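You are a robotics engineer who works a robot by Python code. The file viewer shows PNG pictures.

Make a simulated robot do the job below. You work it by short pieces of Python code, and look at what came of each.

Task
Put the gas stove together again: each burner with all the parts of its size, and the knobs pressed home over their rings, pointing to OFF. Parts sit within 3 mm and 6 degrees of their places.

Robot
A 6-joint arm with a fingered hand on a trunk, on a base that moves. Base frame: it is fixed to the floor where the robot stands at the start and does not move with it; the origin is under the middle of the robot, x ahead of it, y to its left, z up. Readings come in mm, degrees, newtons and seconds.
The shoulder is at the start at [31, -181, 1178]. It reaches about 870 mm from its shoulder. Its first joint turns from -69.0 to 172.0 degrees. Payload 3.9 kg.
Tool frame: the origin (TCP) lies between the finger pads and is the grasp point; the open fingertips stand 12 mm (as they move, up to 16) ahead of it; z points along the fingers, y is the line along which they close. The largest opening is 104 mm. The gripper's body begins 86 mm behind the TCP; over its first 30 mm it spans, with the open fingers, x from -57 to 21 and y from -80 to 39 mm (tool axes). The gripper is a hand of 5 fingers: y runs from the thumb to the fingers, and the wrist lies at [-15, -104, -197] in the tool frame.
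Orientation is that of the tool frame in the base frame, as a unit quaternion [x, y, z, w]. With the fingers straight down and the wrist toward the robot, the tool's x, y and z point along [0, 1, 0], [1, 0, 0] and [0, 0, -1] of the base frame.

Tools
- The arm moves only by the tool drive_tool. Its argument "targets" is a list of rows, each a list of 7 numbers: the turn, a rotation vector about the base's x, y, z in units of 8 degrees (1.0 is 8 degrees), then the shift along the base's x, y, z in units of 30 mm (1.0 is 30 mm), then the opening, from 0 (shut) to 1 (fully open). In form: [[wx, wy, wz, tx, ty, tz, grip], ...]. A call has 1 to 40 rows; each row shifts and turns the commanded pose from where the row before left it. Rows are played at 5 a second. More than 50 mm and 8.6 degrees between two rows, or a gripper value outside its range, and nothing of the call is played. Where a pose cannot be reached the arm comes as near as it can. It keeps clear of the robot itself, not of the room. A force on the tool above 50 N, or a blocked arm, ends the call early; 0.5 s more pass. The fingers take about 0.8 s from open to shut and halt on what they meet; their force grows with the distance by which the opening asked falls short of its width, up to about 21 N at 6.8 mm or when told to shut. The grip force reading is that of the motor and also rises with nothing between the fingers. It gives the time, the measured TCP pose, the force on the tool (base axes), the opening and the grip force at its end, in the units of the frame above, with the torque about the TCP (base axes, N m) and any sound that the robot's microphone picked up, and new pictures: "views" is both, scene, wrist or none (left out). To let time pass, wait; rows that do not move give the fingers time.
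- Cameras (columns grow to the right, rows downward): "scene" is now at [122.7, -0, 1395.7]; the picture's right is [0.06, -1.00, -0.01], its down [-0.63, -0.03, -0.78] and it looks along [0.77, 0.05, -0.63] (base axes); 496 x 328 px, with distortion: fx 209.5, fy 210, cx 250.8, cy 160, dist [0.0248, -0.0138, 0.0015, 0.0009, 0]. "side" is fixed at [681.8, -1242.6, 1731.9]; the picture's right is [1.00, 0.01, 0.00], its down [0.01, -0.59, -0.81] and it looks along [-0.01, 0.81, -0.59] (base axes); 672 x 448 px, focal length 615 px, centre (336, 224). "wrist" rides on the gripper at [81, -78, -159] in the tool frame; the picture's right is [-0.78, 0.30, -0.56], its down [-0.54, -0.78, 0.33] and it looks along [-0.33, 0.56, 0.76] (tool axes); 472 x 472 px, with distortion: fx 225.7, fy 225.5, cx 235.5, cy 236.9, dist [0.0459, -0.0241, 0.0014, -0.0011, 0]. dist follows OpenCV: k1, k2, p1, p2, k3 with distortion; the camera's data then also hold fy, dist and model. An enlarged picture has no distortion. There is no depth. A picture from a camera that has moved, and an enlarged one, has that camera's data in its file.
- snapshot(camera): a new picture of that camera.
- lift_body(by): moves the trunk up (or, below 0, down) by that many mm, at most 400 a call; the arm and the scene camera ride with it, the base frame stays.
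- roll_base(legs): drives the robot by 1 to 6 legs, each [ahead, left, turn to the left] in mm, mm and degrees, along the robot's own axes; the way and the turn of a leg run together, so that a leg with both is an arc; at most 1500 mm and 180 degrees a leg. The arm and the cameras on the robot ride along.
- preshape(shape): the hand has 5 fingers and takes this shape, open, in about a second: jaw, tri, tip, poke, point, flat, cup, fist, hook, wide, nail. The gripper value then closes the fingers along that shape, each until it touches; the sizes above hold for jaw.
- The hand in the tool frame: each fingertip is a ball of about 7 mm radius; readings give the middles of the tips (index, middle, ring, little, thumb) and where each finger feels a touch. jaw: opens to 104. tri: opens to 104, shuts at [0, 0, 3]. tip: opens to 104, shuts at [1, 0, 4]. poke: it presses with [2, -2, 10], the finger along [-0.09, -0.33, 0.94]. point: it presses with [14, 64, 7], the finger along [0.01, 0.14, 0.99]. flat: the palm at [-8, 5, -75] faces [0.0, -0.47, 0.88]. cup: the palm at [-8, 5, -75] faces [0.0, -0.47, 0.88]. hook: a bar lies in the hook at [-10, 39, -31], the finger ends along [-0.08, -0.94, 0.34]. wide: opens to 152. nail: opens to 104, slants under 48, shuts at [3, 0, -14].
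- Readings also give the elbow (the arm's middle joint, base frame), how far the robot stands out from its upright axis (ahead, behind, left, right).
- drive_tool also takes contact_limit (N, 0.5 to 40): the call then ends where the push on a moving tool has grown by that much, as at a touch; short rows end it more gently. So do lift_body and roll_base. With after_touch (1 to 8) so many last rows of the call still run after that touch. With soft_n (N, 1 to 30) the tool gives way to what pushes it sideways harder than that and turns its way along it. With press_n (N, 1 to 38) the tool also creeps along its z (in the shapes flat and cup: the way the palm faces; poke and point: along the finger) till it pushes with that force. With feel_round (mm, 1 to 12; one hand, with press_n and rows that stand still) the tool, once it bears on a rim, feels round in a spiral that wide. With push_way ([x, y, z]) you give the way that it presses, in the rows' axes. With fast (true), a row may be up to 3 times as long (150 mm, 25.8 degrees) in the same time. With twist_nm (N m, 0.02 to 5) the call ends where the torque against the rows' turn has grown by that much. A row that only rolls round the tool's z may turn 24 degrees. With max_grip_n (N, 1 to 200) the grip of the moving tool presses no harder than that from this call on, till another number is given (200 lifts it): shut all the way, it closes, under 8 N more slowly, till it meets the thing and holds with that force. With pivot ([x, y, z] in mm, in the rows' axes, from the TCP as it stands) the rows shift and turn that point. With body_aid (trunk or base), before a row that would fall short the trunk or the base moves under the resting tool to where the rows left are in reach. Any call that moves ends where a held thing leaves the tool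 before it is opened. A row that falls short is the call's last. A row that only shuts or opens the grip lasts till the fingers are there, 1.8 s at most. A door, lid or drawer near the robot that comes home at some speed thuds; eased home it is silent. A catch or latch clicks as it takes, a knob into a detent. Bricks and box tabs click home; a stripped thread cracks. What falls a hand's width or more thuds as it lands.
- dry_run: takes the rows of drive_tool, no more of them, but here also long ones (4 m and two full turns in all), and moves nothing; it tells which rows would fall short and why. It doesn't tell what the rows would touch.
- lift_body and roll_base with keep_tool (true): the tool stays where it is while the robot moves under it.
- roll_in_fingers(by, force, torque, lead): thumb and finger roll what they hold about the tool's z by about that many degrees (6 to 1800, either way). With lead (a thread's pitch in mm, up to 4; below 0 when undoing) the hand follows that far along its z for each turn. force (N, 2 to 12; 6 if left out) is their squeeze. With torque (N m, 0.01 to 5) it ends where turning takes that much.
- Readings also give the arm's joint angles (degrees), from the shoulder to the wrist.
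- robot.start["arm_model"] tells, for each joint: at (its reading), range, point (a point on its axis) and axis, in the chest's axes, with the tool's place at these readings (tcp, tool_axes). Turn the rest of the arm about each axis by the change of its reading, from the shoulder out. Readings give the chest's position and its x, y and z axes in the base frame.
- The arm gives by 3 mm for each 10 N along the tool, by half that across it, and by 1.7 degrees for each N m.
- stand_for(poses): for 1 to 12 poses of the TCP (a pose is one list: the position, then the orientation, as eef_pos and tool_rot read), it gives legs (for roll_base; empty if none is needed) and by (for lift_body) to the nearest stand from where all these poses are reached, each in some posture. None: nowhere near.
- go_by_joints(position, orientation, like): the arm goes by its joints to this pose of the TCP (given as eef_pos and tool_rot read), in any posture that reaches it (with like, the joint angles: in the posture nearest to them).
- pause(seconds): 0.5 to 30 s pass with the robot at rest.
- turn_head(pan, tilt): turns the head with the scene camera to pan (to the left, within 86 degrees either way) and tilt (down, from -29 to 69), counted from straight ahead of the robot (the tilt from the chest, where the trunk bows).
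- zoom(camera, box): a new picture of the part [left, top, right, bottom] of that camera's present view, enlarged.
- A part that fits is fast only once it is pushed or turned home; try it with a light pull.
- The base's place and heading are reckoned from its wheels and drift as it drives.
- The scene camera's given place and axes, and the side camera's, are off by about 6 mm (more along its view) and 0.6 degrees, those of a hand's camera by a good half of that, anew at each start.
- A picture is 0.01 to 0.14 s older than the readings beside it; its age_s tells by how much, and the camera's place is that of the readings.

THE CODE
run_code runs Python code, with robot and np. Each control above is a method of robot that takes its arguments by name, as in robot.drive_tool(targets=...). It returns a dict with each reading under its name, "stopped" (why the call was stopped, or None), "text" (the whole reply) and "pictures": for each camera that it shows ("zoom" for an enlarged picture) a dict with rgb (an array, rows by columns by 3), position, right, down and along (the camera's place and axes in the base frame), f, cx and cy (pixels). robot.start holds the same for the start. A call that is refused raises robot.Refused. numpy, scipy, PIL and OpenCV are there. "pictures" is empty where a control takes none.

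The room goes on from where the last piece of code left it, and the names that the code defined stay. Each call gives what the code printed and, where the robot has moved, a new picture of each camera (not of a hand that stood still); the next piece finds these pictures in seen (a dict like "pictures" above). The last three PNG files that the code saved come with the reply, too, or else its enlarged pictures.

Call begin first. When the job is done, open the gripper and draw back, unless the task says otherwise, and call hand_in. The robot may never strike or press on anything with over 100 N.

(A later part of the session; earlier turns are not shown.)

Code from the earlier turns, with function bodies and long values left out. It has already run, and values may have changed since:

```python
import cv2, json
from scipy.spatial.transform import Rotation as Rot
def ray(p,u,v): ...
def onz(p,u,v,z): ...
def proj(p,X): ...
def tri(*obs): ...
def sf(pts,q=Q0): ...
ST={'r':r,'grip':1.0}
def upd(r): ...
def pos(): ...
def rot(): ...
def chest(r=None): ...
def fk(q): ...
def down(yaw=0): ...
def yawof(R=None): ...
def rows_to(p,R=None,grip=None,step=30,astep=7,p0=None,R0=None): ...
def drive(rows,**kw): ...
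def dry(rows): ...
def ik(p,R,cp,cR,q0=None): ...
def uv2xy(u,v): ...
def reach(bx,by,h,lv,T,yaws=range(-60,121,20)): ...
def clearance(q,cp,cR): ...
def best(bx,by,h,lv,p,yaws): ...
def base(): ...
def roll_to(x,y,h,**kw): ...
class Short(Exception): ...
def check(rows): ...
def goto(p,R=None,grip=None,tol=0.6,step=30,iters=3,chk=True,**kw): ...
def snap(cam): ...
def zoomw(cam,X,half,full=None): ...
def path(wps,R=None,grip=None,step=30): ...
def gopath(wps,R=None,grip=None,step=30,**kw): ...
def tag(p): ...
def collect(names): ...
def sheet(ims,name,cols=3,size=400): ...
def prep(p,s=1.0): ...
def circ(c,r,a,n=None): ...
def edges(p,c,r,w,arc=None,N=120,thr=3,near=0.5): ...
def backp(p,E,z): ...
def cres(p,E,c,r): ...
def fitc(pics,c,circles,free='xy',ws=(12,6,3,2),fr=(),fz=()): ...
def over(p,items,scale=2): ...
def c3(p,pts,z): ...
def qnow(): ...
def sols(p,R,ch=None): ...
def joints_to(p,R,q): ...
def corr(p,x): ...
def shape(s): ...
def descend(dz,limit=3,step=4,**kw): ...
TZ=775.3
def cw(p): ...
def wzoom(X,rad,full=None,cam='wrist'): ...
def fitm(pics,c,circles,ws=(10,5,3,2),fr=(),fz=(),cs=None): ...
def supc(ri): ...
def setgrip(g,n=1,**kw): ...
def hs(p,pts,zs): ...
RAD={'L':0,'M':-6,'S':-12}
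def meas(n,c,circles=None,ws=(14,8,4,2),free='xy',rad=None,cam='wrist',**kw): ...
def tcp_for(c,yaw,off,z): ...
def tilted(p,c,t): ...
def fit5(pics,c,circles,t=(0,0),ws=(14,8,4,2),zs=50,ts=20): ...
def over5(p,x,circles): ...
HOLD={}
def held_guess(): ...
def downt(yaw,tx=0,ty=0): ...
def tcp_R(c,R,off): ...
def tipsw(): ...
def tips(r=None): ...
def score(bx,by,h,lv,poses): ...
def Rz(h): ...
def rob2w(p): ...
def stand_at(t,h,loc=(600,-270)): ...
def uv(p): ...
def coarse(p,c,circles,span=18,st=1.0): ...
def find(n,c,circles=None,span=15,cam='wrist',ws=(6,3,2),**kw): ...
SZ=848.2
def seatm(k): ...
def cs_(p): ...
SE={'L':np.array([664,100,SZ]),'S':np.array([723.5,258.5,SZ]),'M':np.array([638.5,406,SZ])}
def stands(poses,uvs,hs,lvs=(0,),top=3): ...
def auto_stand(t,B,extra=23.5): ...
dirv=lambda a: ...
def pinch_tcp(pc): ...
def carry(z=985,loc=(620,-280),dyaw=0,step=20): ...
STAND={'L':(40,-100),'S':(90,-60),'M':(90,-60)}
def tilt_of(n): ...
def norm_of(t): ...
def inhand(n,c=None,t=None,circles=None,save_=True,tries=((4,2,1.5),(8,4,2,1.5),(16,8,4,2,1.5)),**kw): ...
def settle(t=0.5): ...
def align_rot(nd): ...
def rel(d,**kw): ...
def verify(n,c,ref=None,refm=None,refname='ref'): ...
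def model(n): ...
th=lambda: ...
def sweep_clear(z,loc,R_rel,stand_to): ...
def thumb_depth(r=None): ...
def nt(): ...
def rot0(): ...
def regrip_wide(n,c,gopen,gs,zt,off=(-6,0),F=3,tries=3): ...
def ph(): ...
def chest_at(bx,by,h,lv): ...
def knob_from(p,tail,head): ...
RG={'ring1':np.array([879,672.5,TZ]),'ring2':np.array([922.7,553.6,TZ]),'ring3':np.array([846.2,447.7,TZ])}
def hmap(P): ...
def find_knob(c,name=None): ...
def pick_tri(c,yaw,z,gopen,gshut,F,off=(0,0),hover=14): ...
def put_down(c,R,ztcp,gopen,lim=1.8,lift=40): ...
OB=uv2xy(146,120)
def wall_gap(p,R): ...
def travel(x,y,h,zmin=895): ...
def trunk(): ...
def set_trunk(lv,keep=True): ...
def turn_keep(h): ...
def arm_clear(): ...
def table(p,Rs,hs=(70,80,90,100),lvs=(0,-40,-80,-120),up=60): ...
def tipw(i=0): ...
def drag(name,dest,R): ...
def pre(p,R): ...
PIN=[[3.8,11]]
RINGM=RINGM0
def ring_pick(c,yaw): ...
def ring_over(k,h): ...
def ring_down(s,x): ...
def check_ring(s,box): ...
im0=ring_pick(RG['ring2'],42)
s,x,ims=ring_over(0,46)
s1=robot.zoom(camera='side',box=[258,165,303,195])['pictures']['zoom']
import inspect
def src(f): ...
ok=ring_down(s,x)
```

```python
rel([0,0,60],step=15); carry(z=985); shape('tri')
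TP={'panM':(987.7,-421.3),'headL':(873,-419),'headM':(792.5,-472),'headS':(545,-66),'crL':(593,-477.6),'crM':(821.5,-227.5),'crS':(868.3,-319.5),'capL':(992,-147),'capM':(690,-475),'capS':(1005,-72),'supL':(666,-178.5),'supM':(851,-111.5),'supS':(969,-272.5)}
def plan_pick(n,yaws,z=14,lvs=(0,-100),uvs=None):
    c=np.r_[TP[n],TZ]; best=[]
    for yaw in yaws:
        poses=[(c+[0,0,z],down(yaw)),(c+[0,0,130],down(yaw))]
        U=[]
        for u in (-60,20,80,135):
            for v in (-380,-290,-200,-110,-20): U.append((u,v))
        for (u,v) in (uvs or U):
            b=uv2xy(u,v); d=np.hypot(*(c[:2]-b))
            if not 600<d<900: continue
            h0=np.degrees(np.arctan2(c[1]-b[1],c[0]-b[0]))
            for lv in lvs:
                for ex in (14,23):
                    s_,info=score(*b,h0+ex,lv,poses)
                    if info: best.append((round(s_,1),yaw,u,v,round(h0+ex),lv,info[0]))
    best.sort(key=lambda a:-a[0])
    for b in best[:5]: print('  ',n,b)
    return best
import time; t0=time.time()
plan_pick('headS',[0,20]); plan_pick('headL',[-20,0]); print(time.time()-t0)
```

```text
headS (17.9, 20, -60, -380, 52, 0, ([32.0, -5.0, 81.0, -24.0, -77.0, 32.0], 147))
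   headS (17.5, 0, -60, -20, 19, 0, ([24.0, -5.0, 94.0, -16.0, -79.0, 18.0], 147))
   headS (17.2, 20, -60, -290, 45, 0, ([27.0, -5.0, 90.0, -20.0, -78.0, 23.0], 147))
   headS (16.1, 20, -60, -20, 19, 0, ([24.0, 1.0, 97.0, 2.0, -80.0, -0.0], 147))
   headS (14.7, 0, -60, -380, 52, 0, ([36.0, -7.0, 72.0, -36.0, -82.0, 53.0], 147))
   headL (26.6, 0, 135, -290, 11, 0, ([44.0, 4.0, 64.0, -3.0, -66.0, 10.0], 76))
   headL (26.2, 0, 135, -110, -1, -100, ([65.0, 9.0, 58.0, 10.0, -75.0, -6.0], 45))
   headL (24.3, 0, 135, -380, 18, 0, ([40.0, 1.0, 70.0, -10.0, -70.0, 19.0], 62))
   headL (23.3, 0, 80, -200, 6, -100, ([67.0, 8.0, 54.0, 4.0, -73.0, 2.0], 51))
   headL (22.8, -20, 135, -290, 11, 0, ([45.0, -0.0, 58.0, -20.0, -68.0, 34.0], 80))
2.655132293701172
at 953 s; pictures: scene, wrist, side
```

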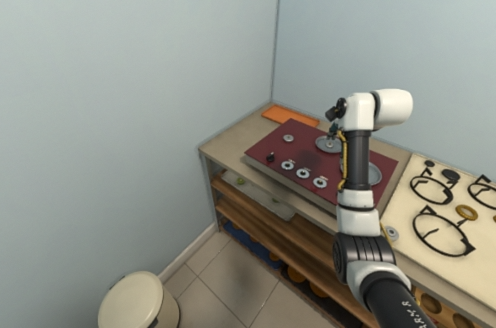

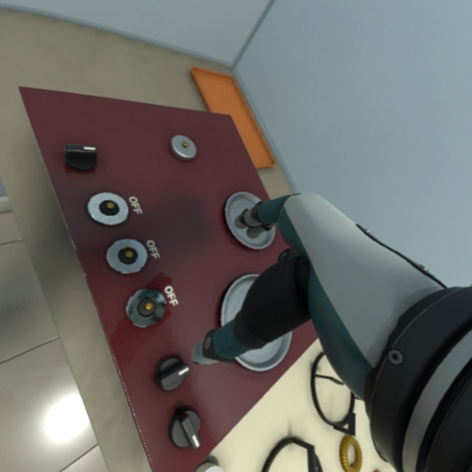

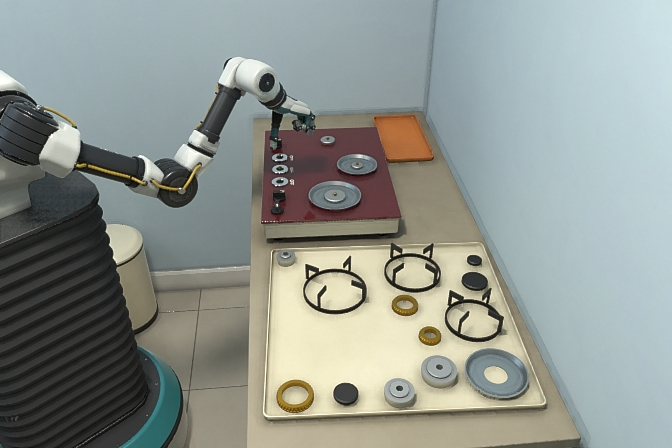

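```python
b=uv2xy(-70,-50); travel(b[0],b[1],21)
c=np.r_[TP['headS'],TZ]
print(pre(c+[0,0,14],down(5)),pre(c+[0,0,130],down(5)))
setgrip(.72,2)
goto(c+[0,0,125],down(5),iters=1); settle()
c,im=find('headS',c); sheet([im],'a.png',1,600)
```

```text
base [-65.9 -57.   20.8]
(0.0, 18, 147, array([ 156., -134.,  879.]), 451) (0.0, 18, 263, array([ 202., -112.,  910.]), 451)
headS at [548.94 -59.81 775.3 ] moved [3.94 6.19] (0.27, 173, 181)
at 961 s; pictures: scene, wrist, side, a.png
```

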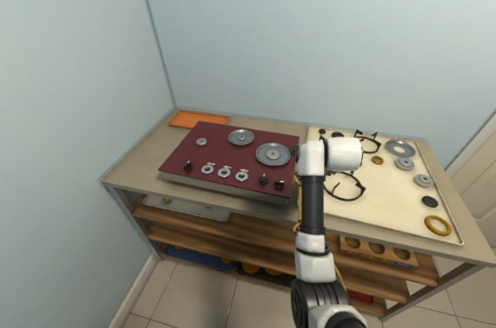

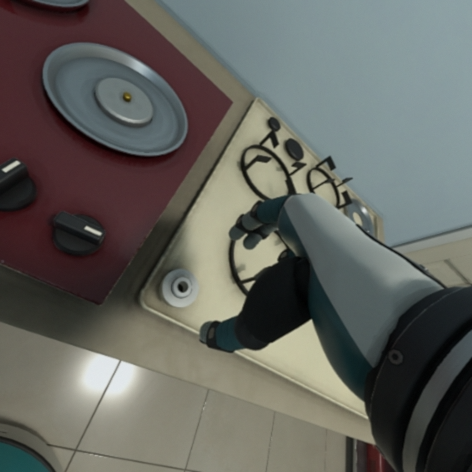

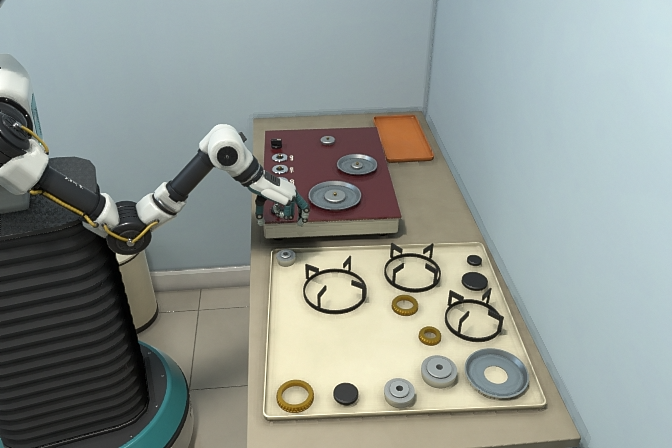

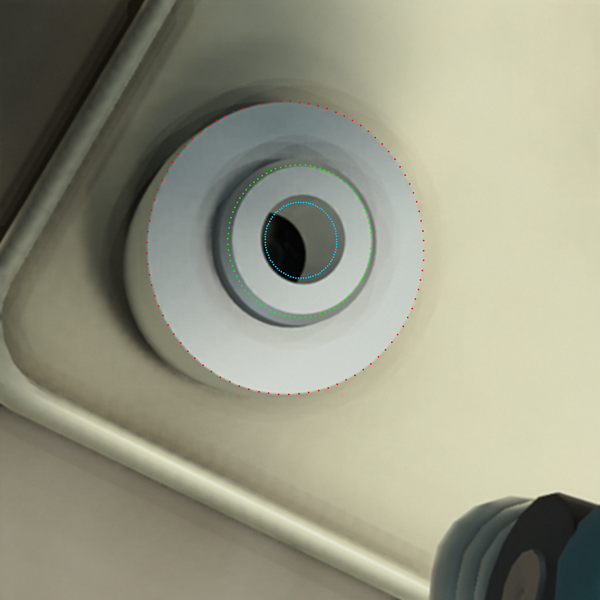

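```python
z=wzoom(c+[0,0,10],70)
im=np.asarray(z['rgb']).copy(); im=cv2.resize(im,None,fx=2,fy=2)
cu=uv(c)
for du in (-60,-50,-40,-30):
    for t in np.linspace(-50,50,41):
        q=(proj(z,np.r_[uv2xy(cu[0]+du,cu[1]+t),TZ+4])[0]+.5)*2; cv2.circle(im,(int(q[0]),int(q[1])),2,(255,0,0) if du%20 else (0,0,255),-1)
for dv in (30,40,50,60):
    for t in np.linspace(-50,50,41):
        q=(proj(z,np.r_[uv2xy(cu[0]+t,cu[1]+dv),TZ+4])[0]+.5)*2; cv2.circle(im,(int(q[0]),int(q[1])),2,(255,0,0) if dv%20 else (0,0,255),-1)
sheet([im],'a.png',1,900); print(cu)
```

```text
[ 539.3  -118.75]
at 961 s; pictures: a.png
```

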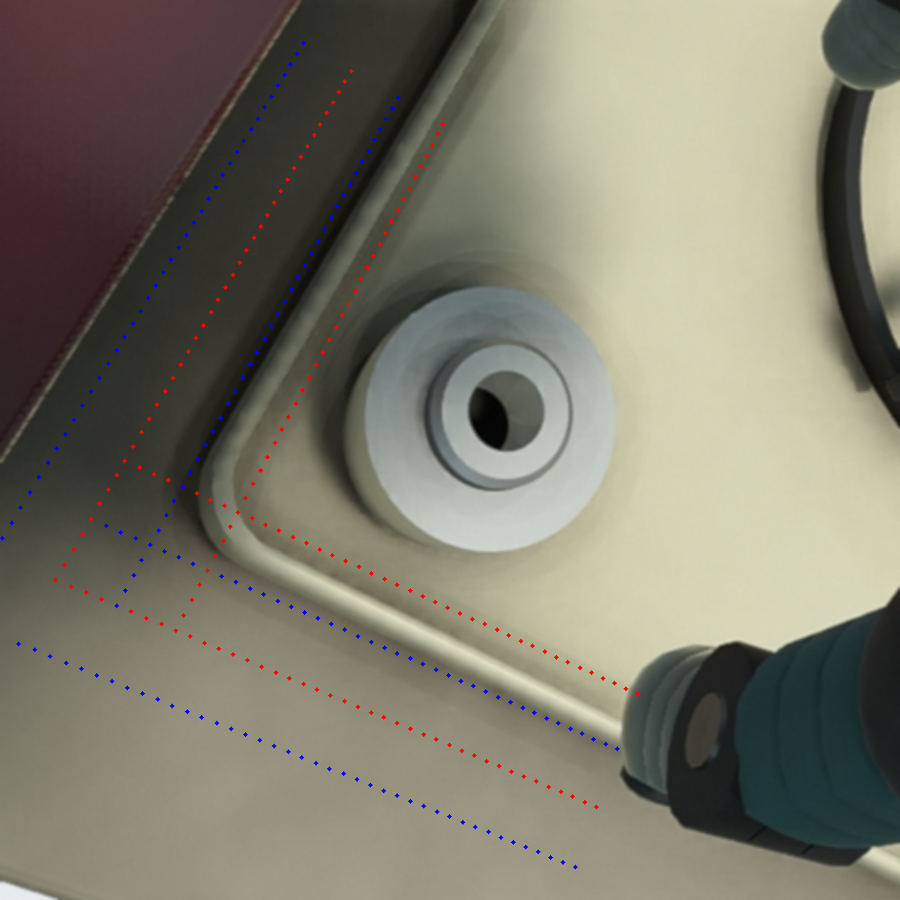

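```python
setgrip(.53,2)
goto(c+[0,0,50],down(18),iters=1); settle()
c,im=find('headS',c,span=4)
r=pick_tri(c,18,TZ+16.5,.53,.30,8,off=(0,.7),hover=18)
sheet([wzoom(c+[0,0,10],45),robot.zoom(camera='side',box=[255,215,335,285])['pictures']['zoom']],'a.png',2,600)
```

```text
headS at [547.31 -58.99 775.3 ] moved [-1.63  0.82] (0.67, 126, 165) 
touched at 4.2000000000000455
gap 54.3 F 0.1 tips [[8.7, 33.7, 3.6], [-9.0, 34.8, 3.9], [-25.4, -7.1, -55.3], [-36.2, -8.1, -62.3], [0.3, -34.7, 2.8]] 
   touch [None, None, None, None, [-0.9, -35.3, 10.0]] z 796.0 f [0.9, 0.4, 0.7]
gap 43.6 F 8.4 tips [[8.2, 26.6, 3.7], [-9.5, 26.9, 3.8], [-24.8, -4.6, -65.5], [-37.1, -5.0, -71.3], [0.9, -32.3, 3.5]] 
   touch [[7.7, 20.6, 3.3], None, None, None, [-2.7, -33.2, 9.9]] z 794.8 f [-5.7, -0.1, 2.8]
   mean [-6.21, -1.29, 2.4] tips over foot [15.66 15.54 16.18]
at 972 s; pictures: scene, wrist, side, a.png
```

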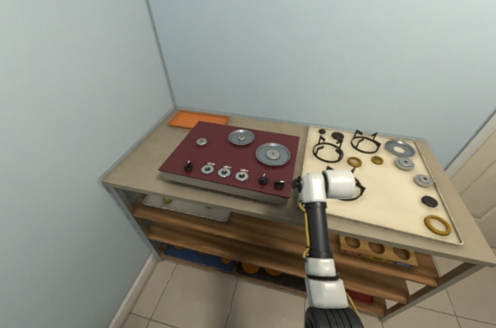

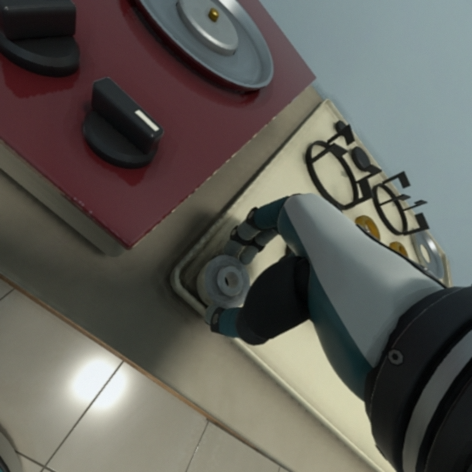

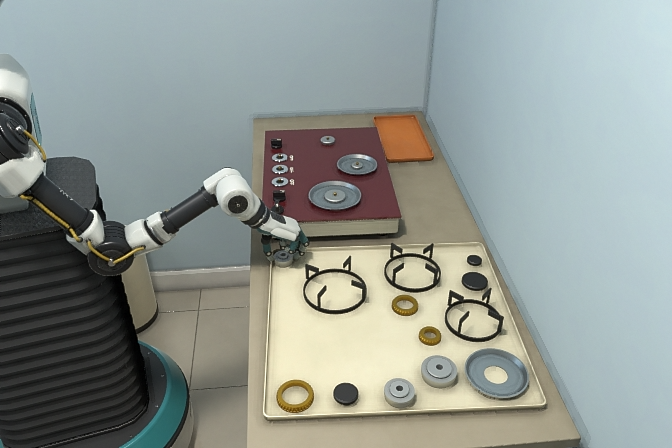

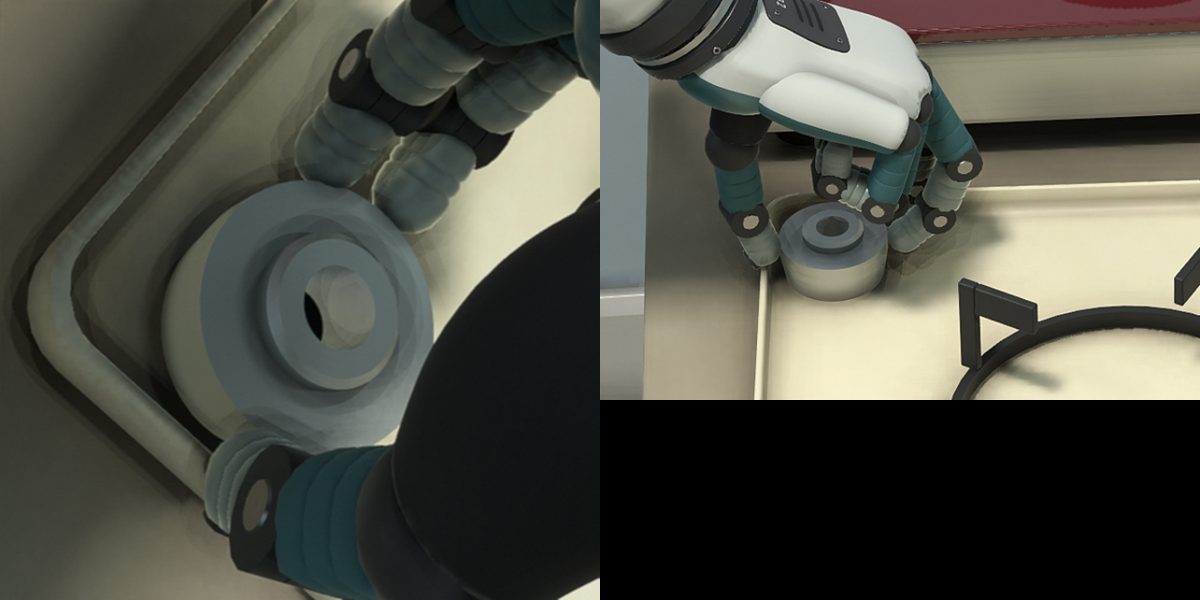

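```python
setgrip(.53,3); rel([0,0,4]); settle(); tips()
r=drive([[0,0,0,0,0,0,g] for g in (.48,.44,.40,.36,.36,.36)],max_grip_n=4); r=settle(); tips(); print(r['mean force'],tipsw()[[0,1,4],2]-TZ)
if np.linalg.norm(r['mean force'])<3:
    d=np.r_[uv2xy(18,-14),0]; r=rel(d,step=4,contact_limit=4); print(r['stopped']); tips()
    setgrip(.56,3); rel([0,0,40],step=10); settle()
    c,im=find('headS',c+d,span=10); sheet([im],'a.png',1,600)
```

```text
gap 55.3 F 0.0 tips [[8.6, 34.6, 4.5], [-9.4, 34.0, 4.0], [-24.8, -7.1, -55.0], [-36.6, -7.3, -62.5], [0.3, -35.8, 3.1]] 
   touch None z 800.4 f [0.6, 0.2, -0.1]
gap 34.5 F 0.8 tips [[9.5, 25.6, 4.0], [-9.4, 26.6, 3.5], [-24.8, -7.5, -58.1], [-36.7, -8.1, -63.1], [0.1, -25.1, 3.9]] 
   touch [[7.3, 21.6, 9.2], None, None, None, [-0.5, -22.2, 8.9]] z 801.6 f [0.2, -0.7, 2.9]
[0.1, 0.09, 3.52] [22.28 22.86 22.38]
at 978 s; pictures: scene, wrist, side
```

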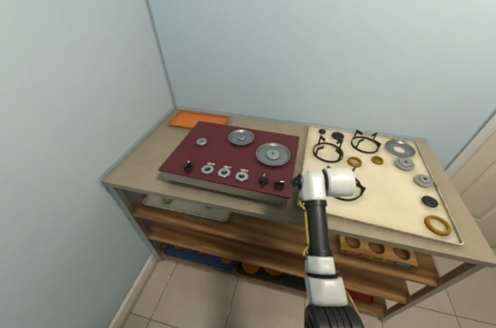

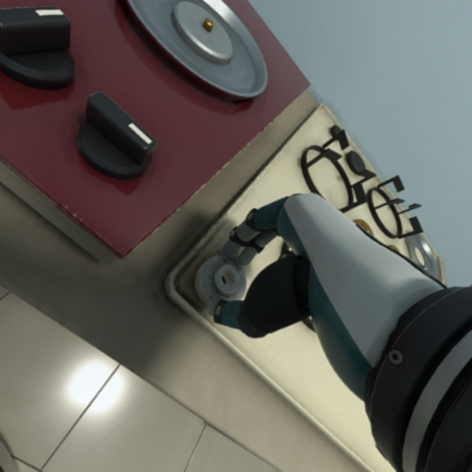

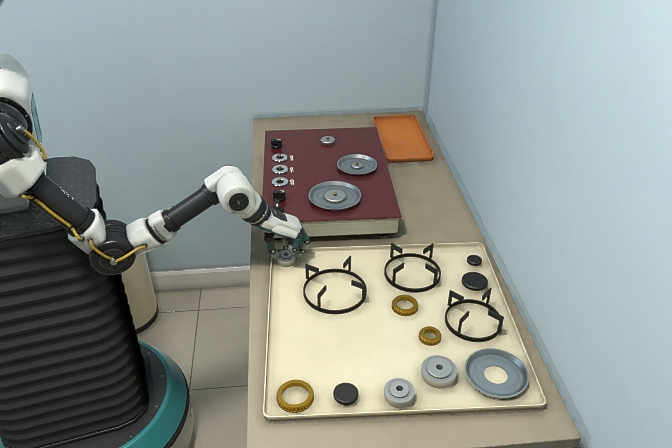

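```python
rel([0,0,0.6]); d=np.r_[uv2xy(20,-5),0]; r=rel(d,step=4,contact_limit=5); print(r['stopped']); tips()
setgrip(.56,3); rel([0,0,55],step=10); settle()
c,im=find('headS',c+d,span=14); sheet([im],'a.png',1,600); print(uv(c))
```

```text
STOPPED: stopped in row 6: the held thing left the tool; the commanded pose is now the measured one
stopped in row 6: the held thing left the tool; the commanded pose is now the measured one
gap 38.9 F 0.0 tips [[9.0, 26.7, 3.7], [-9.7, 25.5, 4.3], [-24.8, -6.8, -55.9], [-35.9, -8.4, -62.3], [-0.5, -26.8, 3.2]] 
   touch [None, None, None, None, [0.2, -27.1, 10.7]] z 802.5 f [-0.1, 0.4, 1.0]
headS at [559.8  -62.85 775.3 ] moved [-7.94 -1.05] (0.47, 89, 112) 
[ 549.76 -122.95]
at 984 s; pictures: scene, wrist, side, a.png
```

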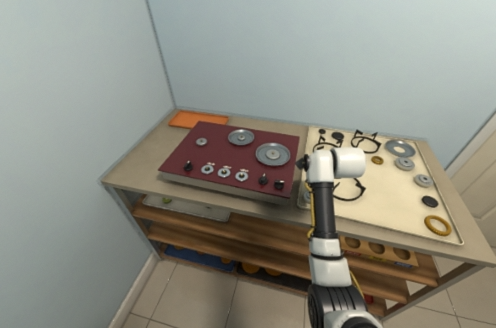

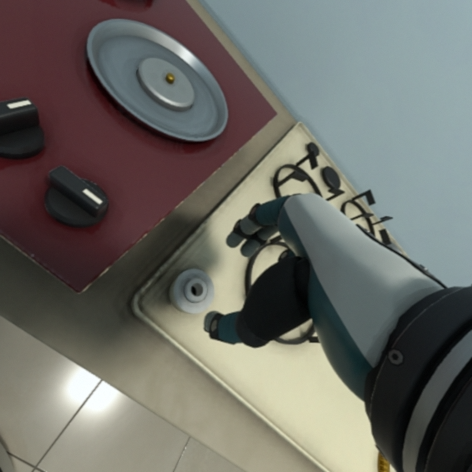

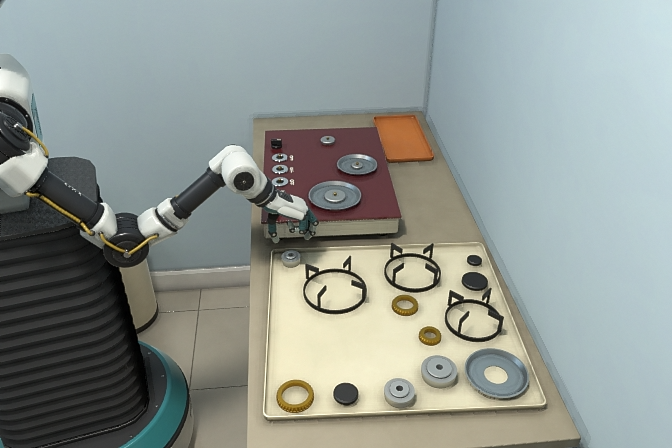

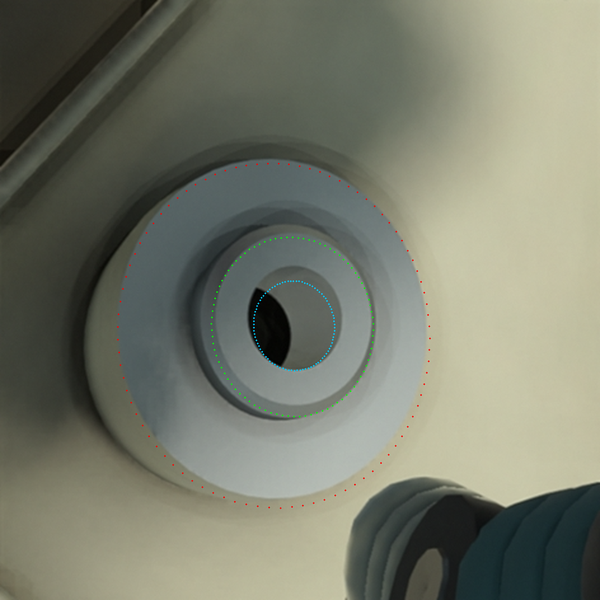

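```python
Zs=[wzoom(c+[0,0,12],32)]
goto(c+[-25,-25,75],down(18),iters=1); settle(); Zs.append(wzoom(c+[0,0,12],32))
goto(c+[0,0,45],down(18),iters=1); settle(); Zs.append(wzoom(c+[0,0,12],32))
C0=[[23.3,17.5],[11,23],[6.5,23],[23.3,0,(-50,50)]]
cc,CC,qq=fitc(Zs,c+[0,1.5,0],C0,ws=(14,8,4,3),fr=(0,1,2,3),fz=(0,1,2))
print(cc,[np.round(k[:2],2) for k in CC],qq)
sheet([over(z,[(cc,CC)]) for z in Zs],'a.png',3,520)
```

```text
[563.27 -63.33 775.3 ] [array([23.61, 12.76]), array([11.82, 17.82]), array([ 7.17, 17.81]), array([26.67,  0.  ])] (0.58, 634, 872)
at 988 s; pictures: scene, wrist, side, a.png
```

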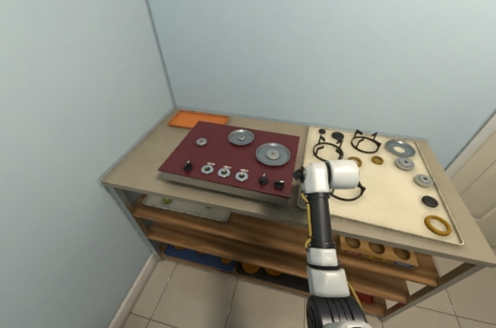

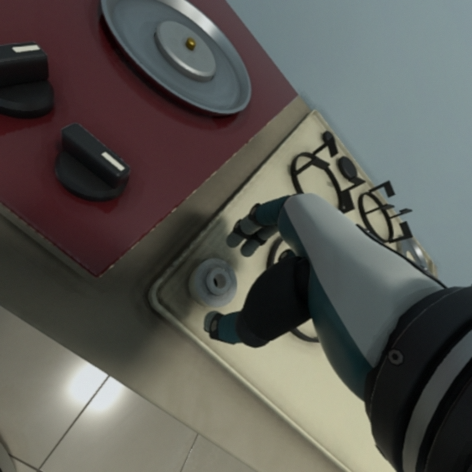

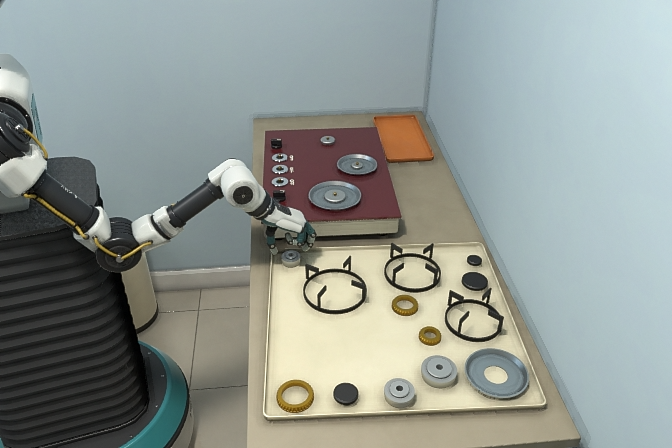

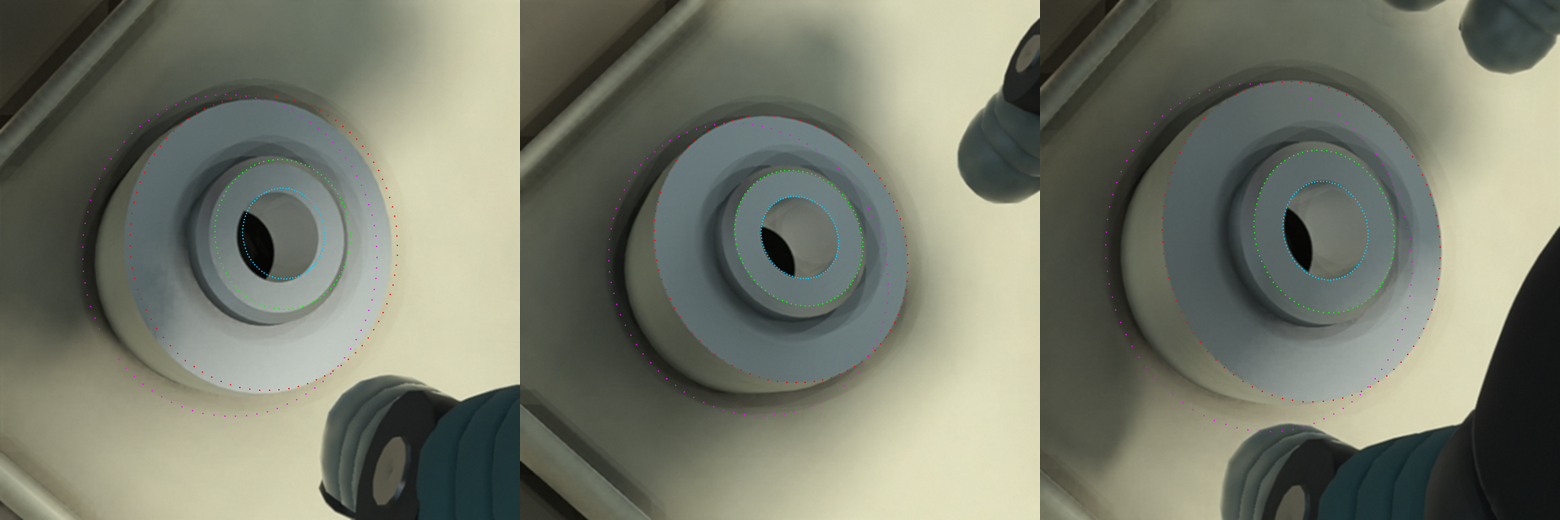

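```python
ims=[]
for z in Zs:
    C0=[[23.2,16.5],[11.3,22],[7,22],[23.2,0,(-50,50)]]
    c0=coarse(z,c,C0,5,.5)
    cc,CC,qq=fitc([z],c0,C0,ws=(6,3,2),fr=(1,2),fz=(0,1,2))
    print(cc,[np.round(k[:2],2) for k in CC],qq); ims.append(over(z,[(cc,CC)]))
sheet(ims,'a.png',3,520)
```

```text
[561.01 -62.4  775.3 ] [array([23.2 , 15.29]), array([11.61, 20.23]), array([ 7.02, 20.3 ]), array([23.2,  0. ])] (0.23, 372, 375)
[561.21 -62.94 775.3 ] [array([23.2 , 16.11]), array([11.63, 21.13]), array([ 7.03, 21.15]), array([23.2,  0. ])] (0.23, 364, 367)
[561.29 -62.2  775.3 ] [array([23.2 , 16.77]), array([11.62, 21.77]), array([ 7.05, 21.82]), array([23.2,  0. ])] (0.24, 326, 334)
at 988 s; pictures: a.png
```

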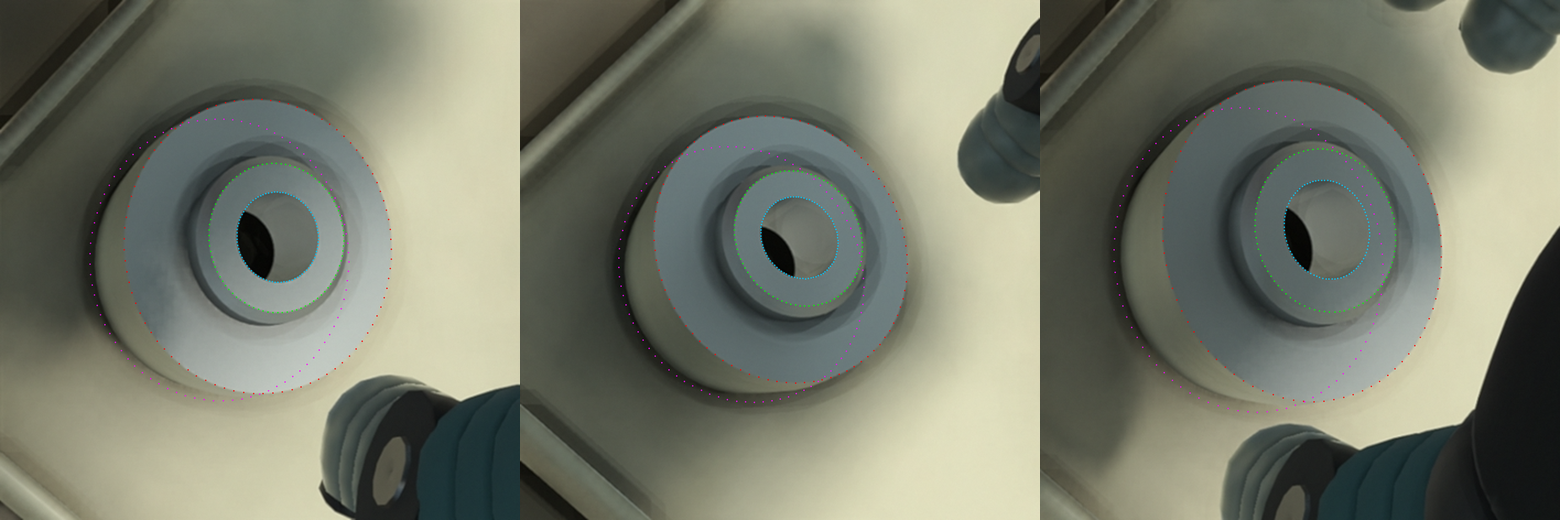

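```python
_model=model
def model(n):
    if n[:-1]=='head':
        d=RAD[n[-1]]; return [[35.2+d,16.5],[23.6+d,21.5],[7,21.5]]
    return _model(n)
c,im=find('headS',cc,span=4)
r=pick_tri(c,18,TZ+13.5,.54,.30,8,off=(0,.7),hover=18)
def held_ok(r):
    t=r.get('touch') or [None]*5
    return t[4] is not None and (t[0] is not None or t[1] is not None) and r['grasp_force']>3 and np.linalg.norm(r['mean force'])<4
if held_ok(r):
    HOLD['off']=rot().inv().apply(c-pos()); HOLD['n']=rot().inv().apply([0,0,1])
    rel([0,0,25],step=6); r=settle(1); tips(); print(r['mean force'])
    x,off,im=inhand('headS',zs=3,ts=8); sheet([im],'a.png',1,600)
```

```text
headS at [561.44 -62.29 775.3 ] moved [ 0.16 -0.09] (0.26, 311, 316) 
gap 39.9 F 8.1 tips [[8.7, 28.0, 4.4], [-9.5, 28.2, 3.8], [-25.0, -4.9, -64.9], [-37.1, -7.3, -71.0], [-0.3, -26.6, 3.2]] 
   touch [[5.8, 22.7, 4.2], [-7.4, 23.2, 4.5], None, None, [0.4, -21.0, 2.9]] z 790.7 f [0.0, -0.1, 0.8]
   mean [0.01, 0.04, 0.12] tips over foot [10.89 11.53 12.29]
gap 39.7 F 8.2 tips [[8.7, 28.0, 4.4], [-9.5, 28.2, 3.8], [-25.0, -4.9, -64.9], [-37.1, -7.3, -71.0], [-0.3, -26.6, 3.2]] 
   touch [[6.7, 23.7, 3.3], [-7.9, 23.5, 4.2], None, None, [1.1, -21.4, 2.6]] z 815.1 f [-0.2, -0.5, -0.8]
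[-0.05, -0.37, -0.87]
headS in hand: at [562.14 -63.35 799.53] tilt [ 0.56 -1.07] tool off [-1.6   1.67 15.56] (0.26, 264, 264)
at 998 s; pictures: scene, wrist, side, a.png
```

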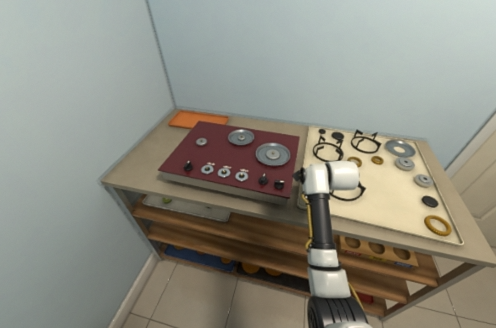

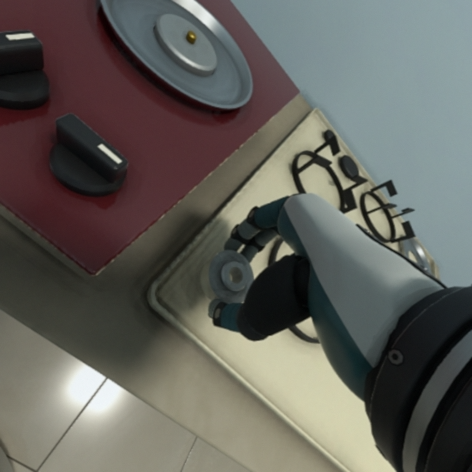

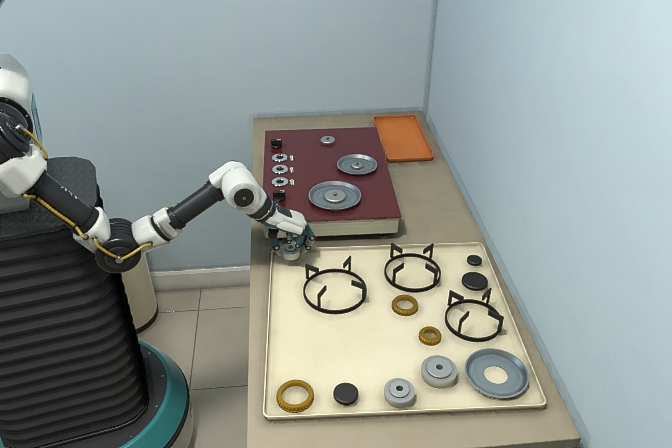

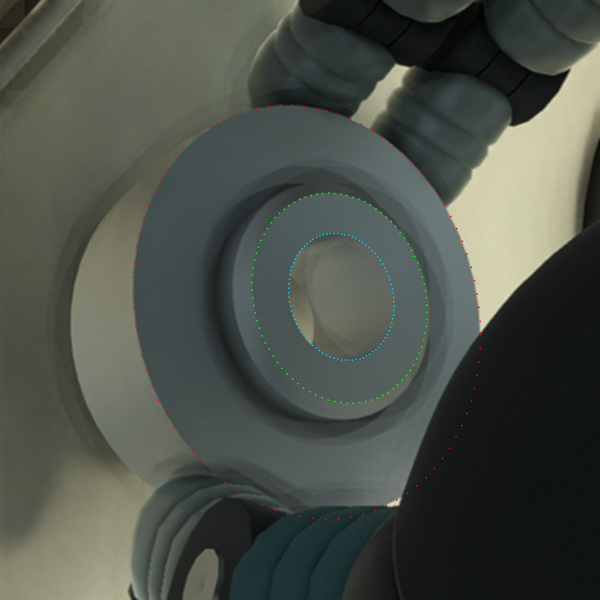

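```python
STAND['S']=(70,-80)
rel([0,0,110],step=20); carry(z=985)
travel(*auto_stand(SE['S'],STAND['S']))
def hover_over(k,h,yaw=None,dxy=(0,0),s=None,iters=1):
    s=SE[k] if s is None else s
    yaw=base()[2]-15 if yaw is None else yaw
    R=down(yaw); n=R.apply(HOLD['n']); ax=np.cross(n,[0,0,1]); R=Rot.from_rotvec(ax)*R
    p=np.array([s[0]+dxy[0],s[1]+dxy[1],SZ+h])-R.apply(HOLD['off'])
    print('pre',pre(p,R),pre(p-[0,0,h],R)); goto(p,R,iters=iters,step=20); settle(); return R
R=hover_over('S',60)
s,im1=find('seat',SE['S'],seatm('S'),span=12); pc,im2=find('panS',s,span=4); print('seat-pan',s-pc)
sheet([im1,im2],'a.png',2,600); tips()
```

```text
base [ 80.1 -71.9  50.4]
pre (0.0, 27, 61, array([427.,  31., 976.]), 221) (0.0, 27, 61, array([415.,  18., 954.]), 221)
seat at [723.61 267.46 848.2 ] moved [0.11 8.96] (0.43, 102, 120) 
panS at [723.21 268.47 848.2 ] moved [-0.4   1.01] (0.68, 84, 120) 
seat-pan [ 0.4  -1.01  0.  ]
gap 39.7 F 7.7 tips [[8.3, 28.7, 4.2], [-7.7, 28.5, 3.7], [-25.0, -4.9, -64.9], [-37.1, -7.3, -71.0], [-0.2, -26.5, 2.5]] 
   touch [[6.6, 24.0, 4.2], [-7.2, 23.5, 4.1], None, None, [1.1, -21.4, 3.4]] z 923.4 f [0.1, -0.3, -0.6]
at 1009 s; pictures: scene, wrist, side, a.png
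```

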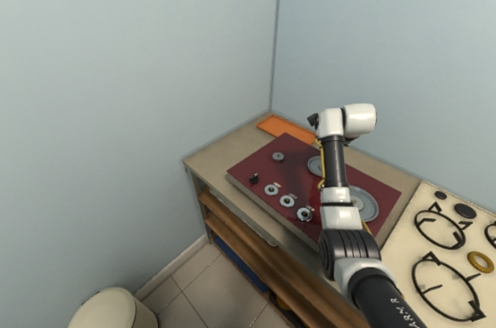

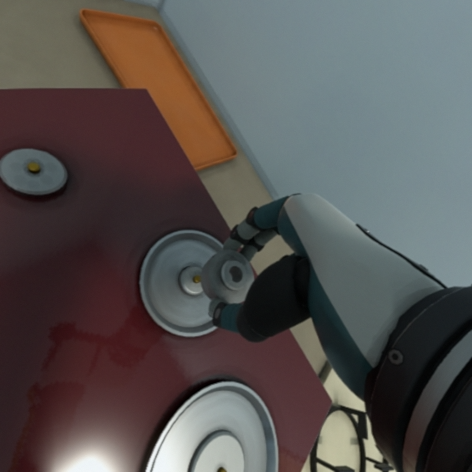

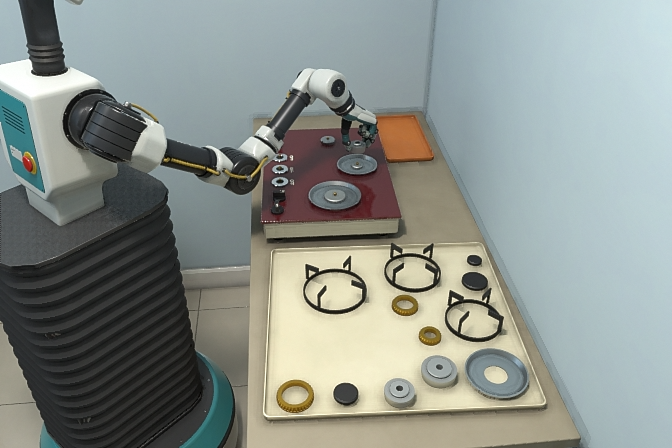

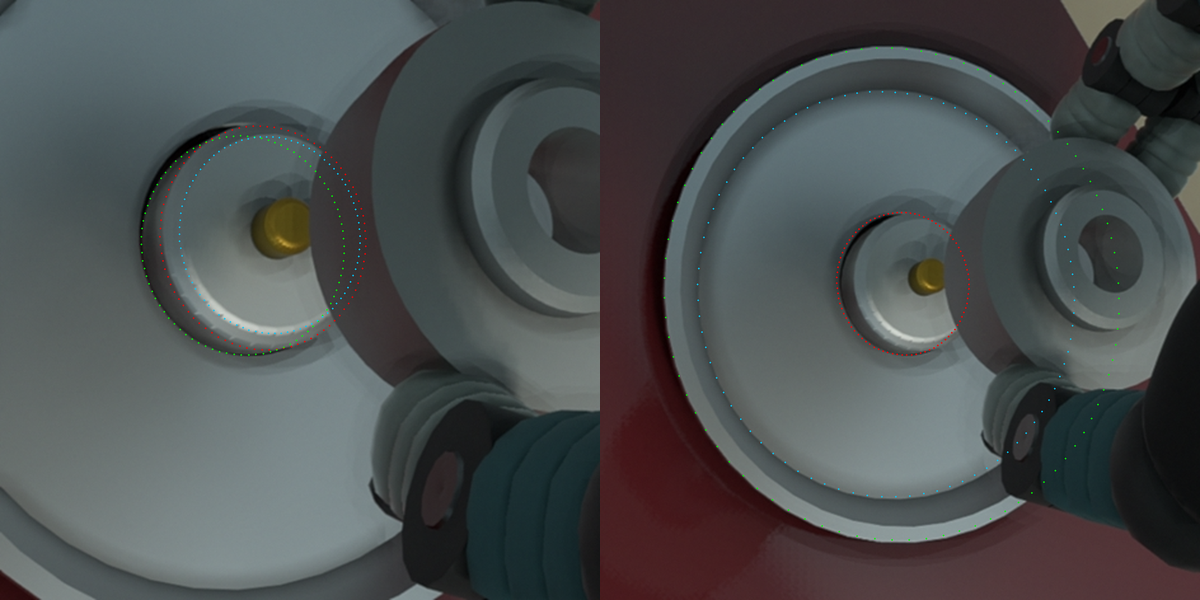

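```python
def panref(k):
    d=RAD[k]; return [[68.1+d,9.9],[59.5+d,1.7,(90,270)],[65.0+d,9.9,(-110,110)]][:2]
def pair(n,k,pc,circles=None):
    """held part and pan in the same picture"""
    C=circles or model(n); P=panref(k)
    z=wzoom(np.r_[pc[:2],SZ+8],68.1+RAD[k]+4)
    p2,_,q2=fitc([z],coarse(z,pc,P,4,.5),P,ws=(4,2,1.5))
    x,off,im=inhand(n,circles=C,zs=1,ts=4)
    print('   pan',p2,q2,' part-pan',(x[:3]-p2).round(2))
    return x,p2,[over(z,[(p2,P)]),im]
DS={'S':np.array([.1,-.5,0])}
s=pc+DS['S']
R=hover_over('S',15,s=s,iters=2)
x,p2,ims=pair('headS','S',pc); sheet(ims+[robot.zoom(camera='side',box=[320,135,400,188])['pictures']['zoom']],'a.png',3,520)
```

```text
pre (0.0, 26, 72, array([417.,  28., 964.]), 221) (0.0, 26, 65, array([414.,  25., 959.]), 221)
headS in hand: at [720.87 269.09 863.32] tilt [-0.75  1.13] tool off [ 0.36  0.4  15.68] (0.24, 306, 306)
   pan [721.22 269.27 848.2 ] (0.24, 78, 78)  part-pan [-0.35 -0.18 15.12]
at 1012 s; pictures: scene, wrist, side, a.png
```

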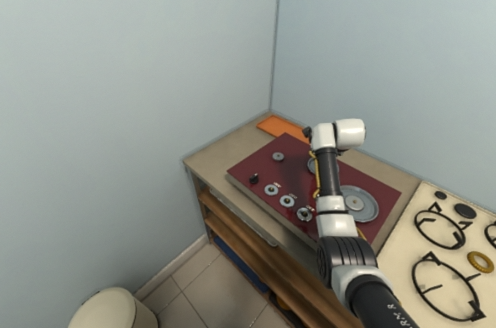

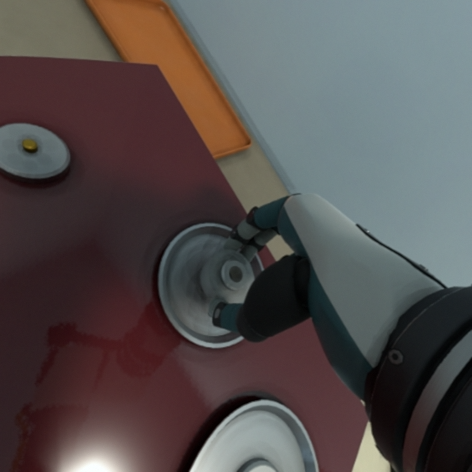

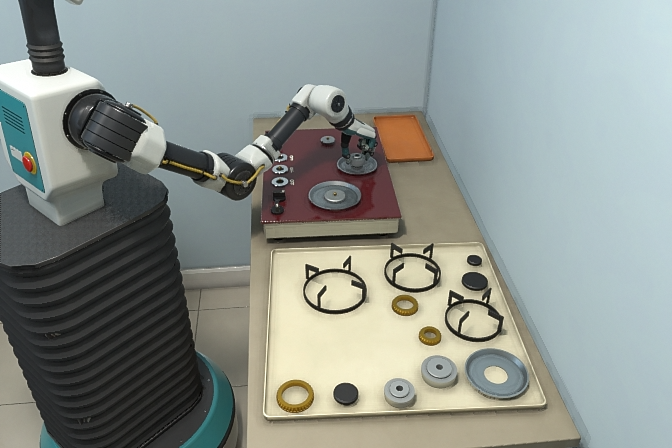

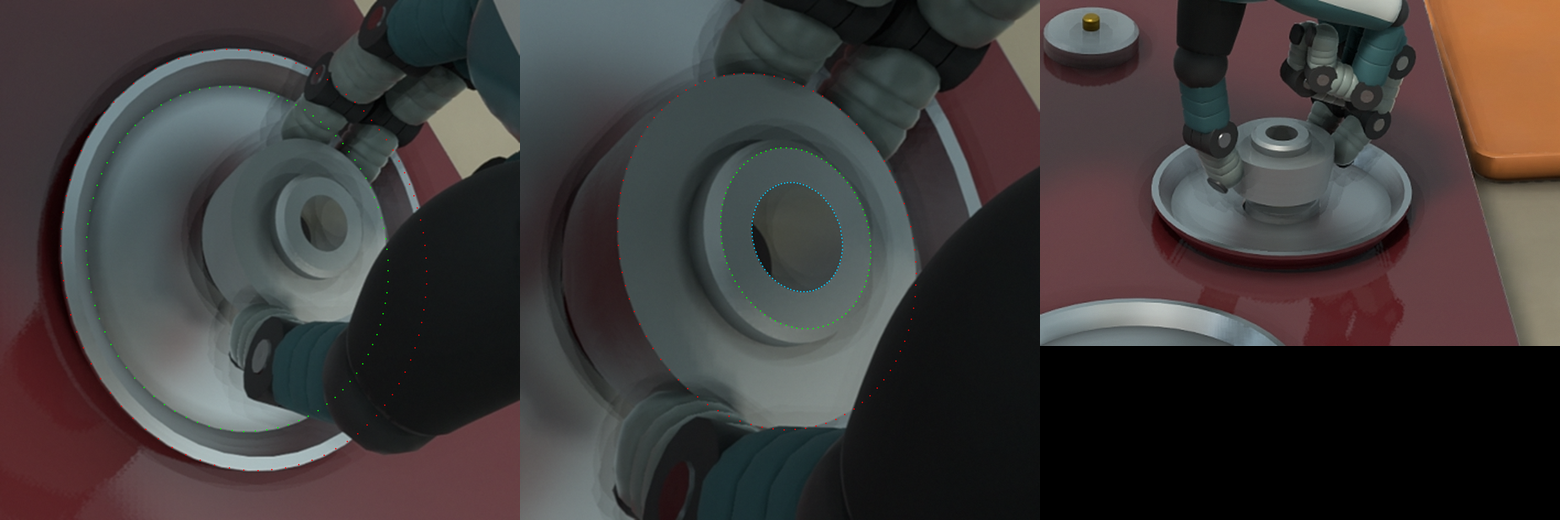

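```python
def lower(x,tgt,hexp,lim=2.0,extra=2.5,step=1.5):
    z0=pos()[2]-(x[2]-SZ); e=np.array(tgt)[:2]-x[:2]
    if np.linalg.norm(e)>.4: rel([e[0]*.8,e[1]*.8,0])
    r=descend(x[2]-SZ-hexp+extra,lim,step); r2=settle(.5); h=pos()[2]-z0
    print('foot over stove %.1f (expected %.1f)'%(h,hexp),'touch' if r['stopped'] else 'no touch',r2['mean force']); tips(); return h
h=lower(x,p2+DS['S'],1.5)
x,p2,ims=pair('headS','S',p2); sheet(ims+[robot.zoom(camera='side',box=[330,140,385,180])['pictures']['zoom']],'a.png',3,520)
```

```text
foot over stove 4.0 (expected 1.5) touch [-0.18, -0.16, 0.56]
gap 41.2 F 8.0 tips [[8.4, 28.1, 4.3], [-10.5, 27.5, 2.7], [-25.0, -4.9, -64.9], [-37.1, -7.3, -71.0], [0.5, -26.6, 2.7]] 
   touch [[6.2, 23.3, 3.9], [-8.1, 22.2, 3.6], None, None, [0.9, -20.8, 3.3]] z 867.9 f [-0.9, 0.2, 0.4]
headS in hand: at [723.76 268.65 852.85] tilt [-0.35 -0.14] tool off [-1.29  1.44 15.04] (0.24, 292, 292)
   pan [722.67 268.8  848.2 ] (0.22, 59, 59)  part-pan [ 1.09 -0.15  4.65]
at 1015 s; pictures: scene, wrist, side, a.png
```

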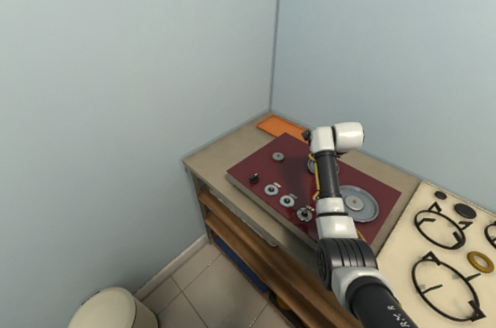

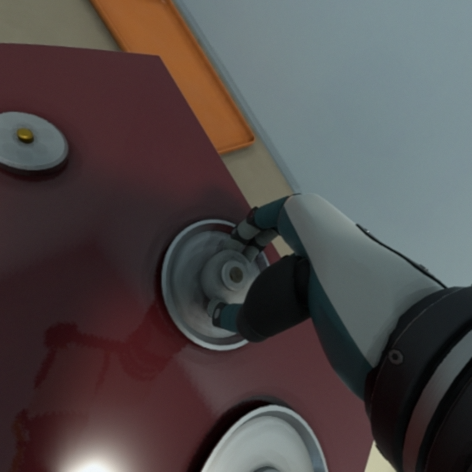

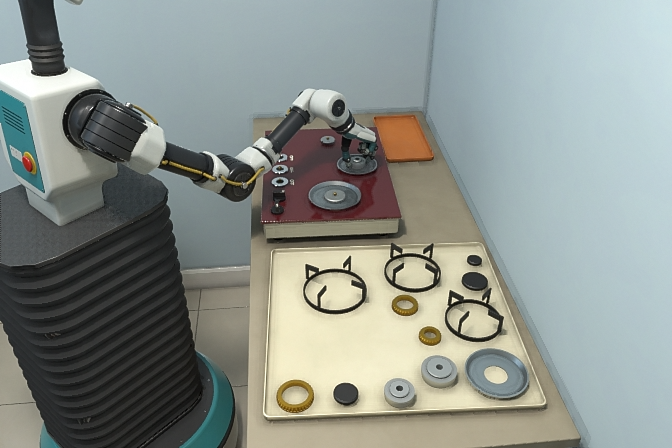

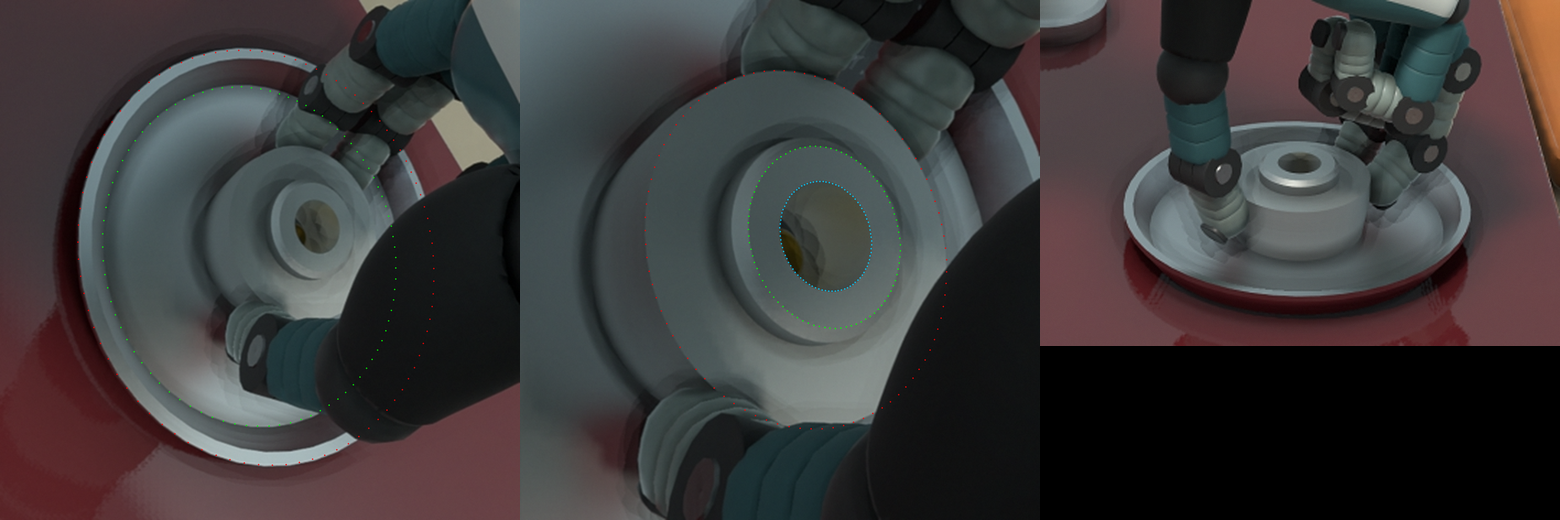

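```python
def release(g,lift=45):
    g0=ST['r']['finger_gap']/104
    drive([[0,0,0,0,0,0,float(a)] for a in (g0+.02,(g0+g)/2+.01,g,g,g)]); rel([0,0,lift],step=8); settle()
SB={'L':[305,172,365,217],'S':[330,143,385,183],'M':[298,118,358,160]}
def check(rows): return _check(rows)
_=None
```

```text
at 1015 s; pictures: none, as the robot has not moved
```

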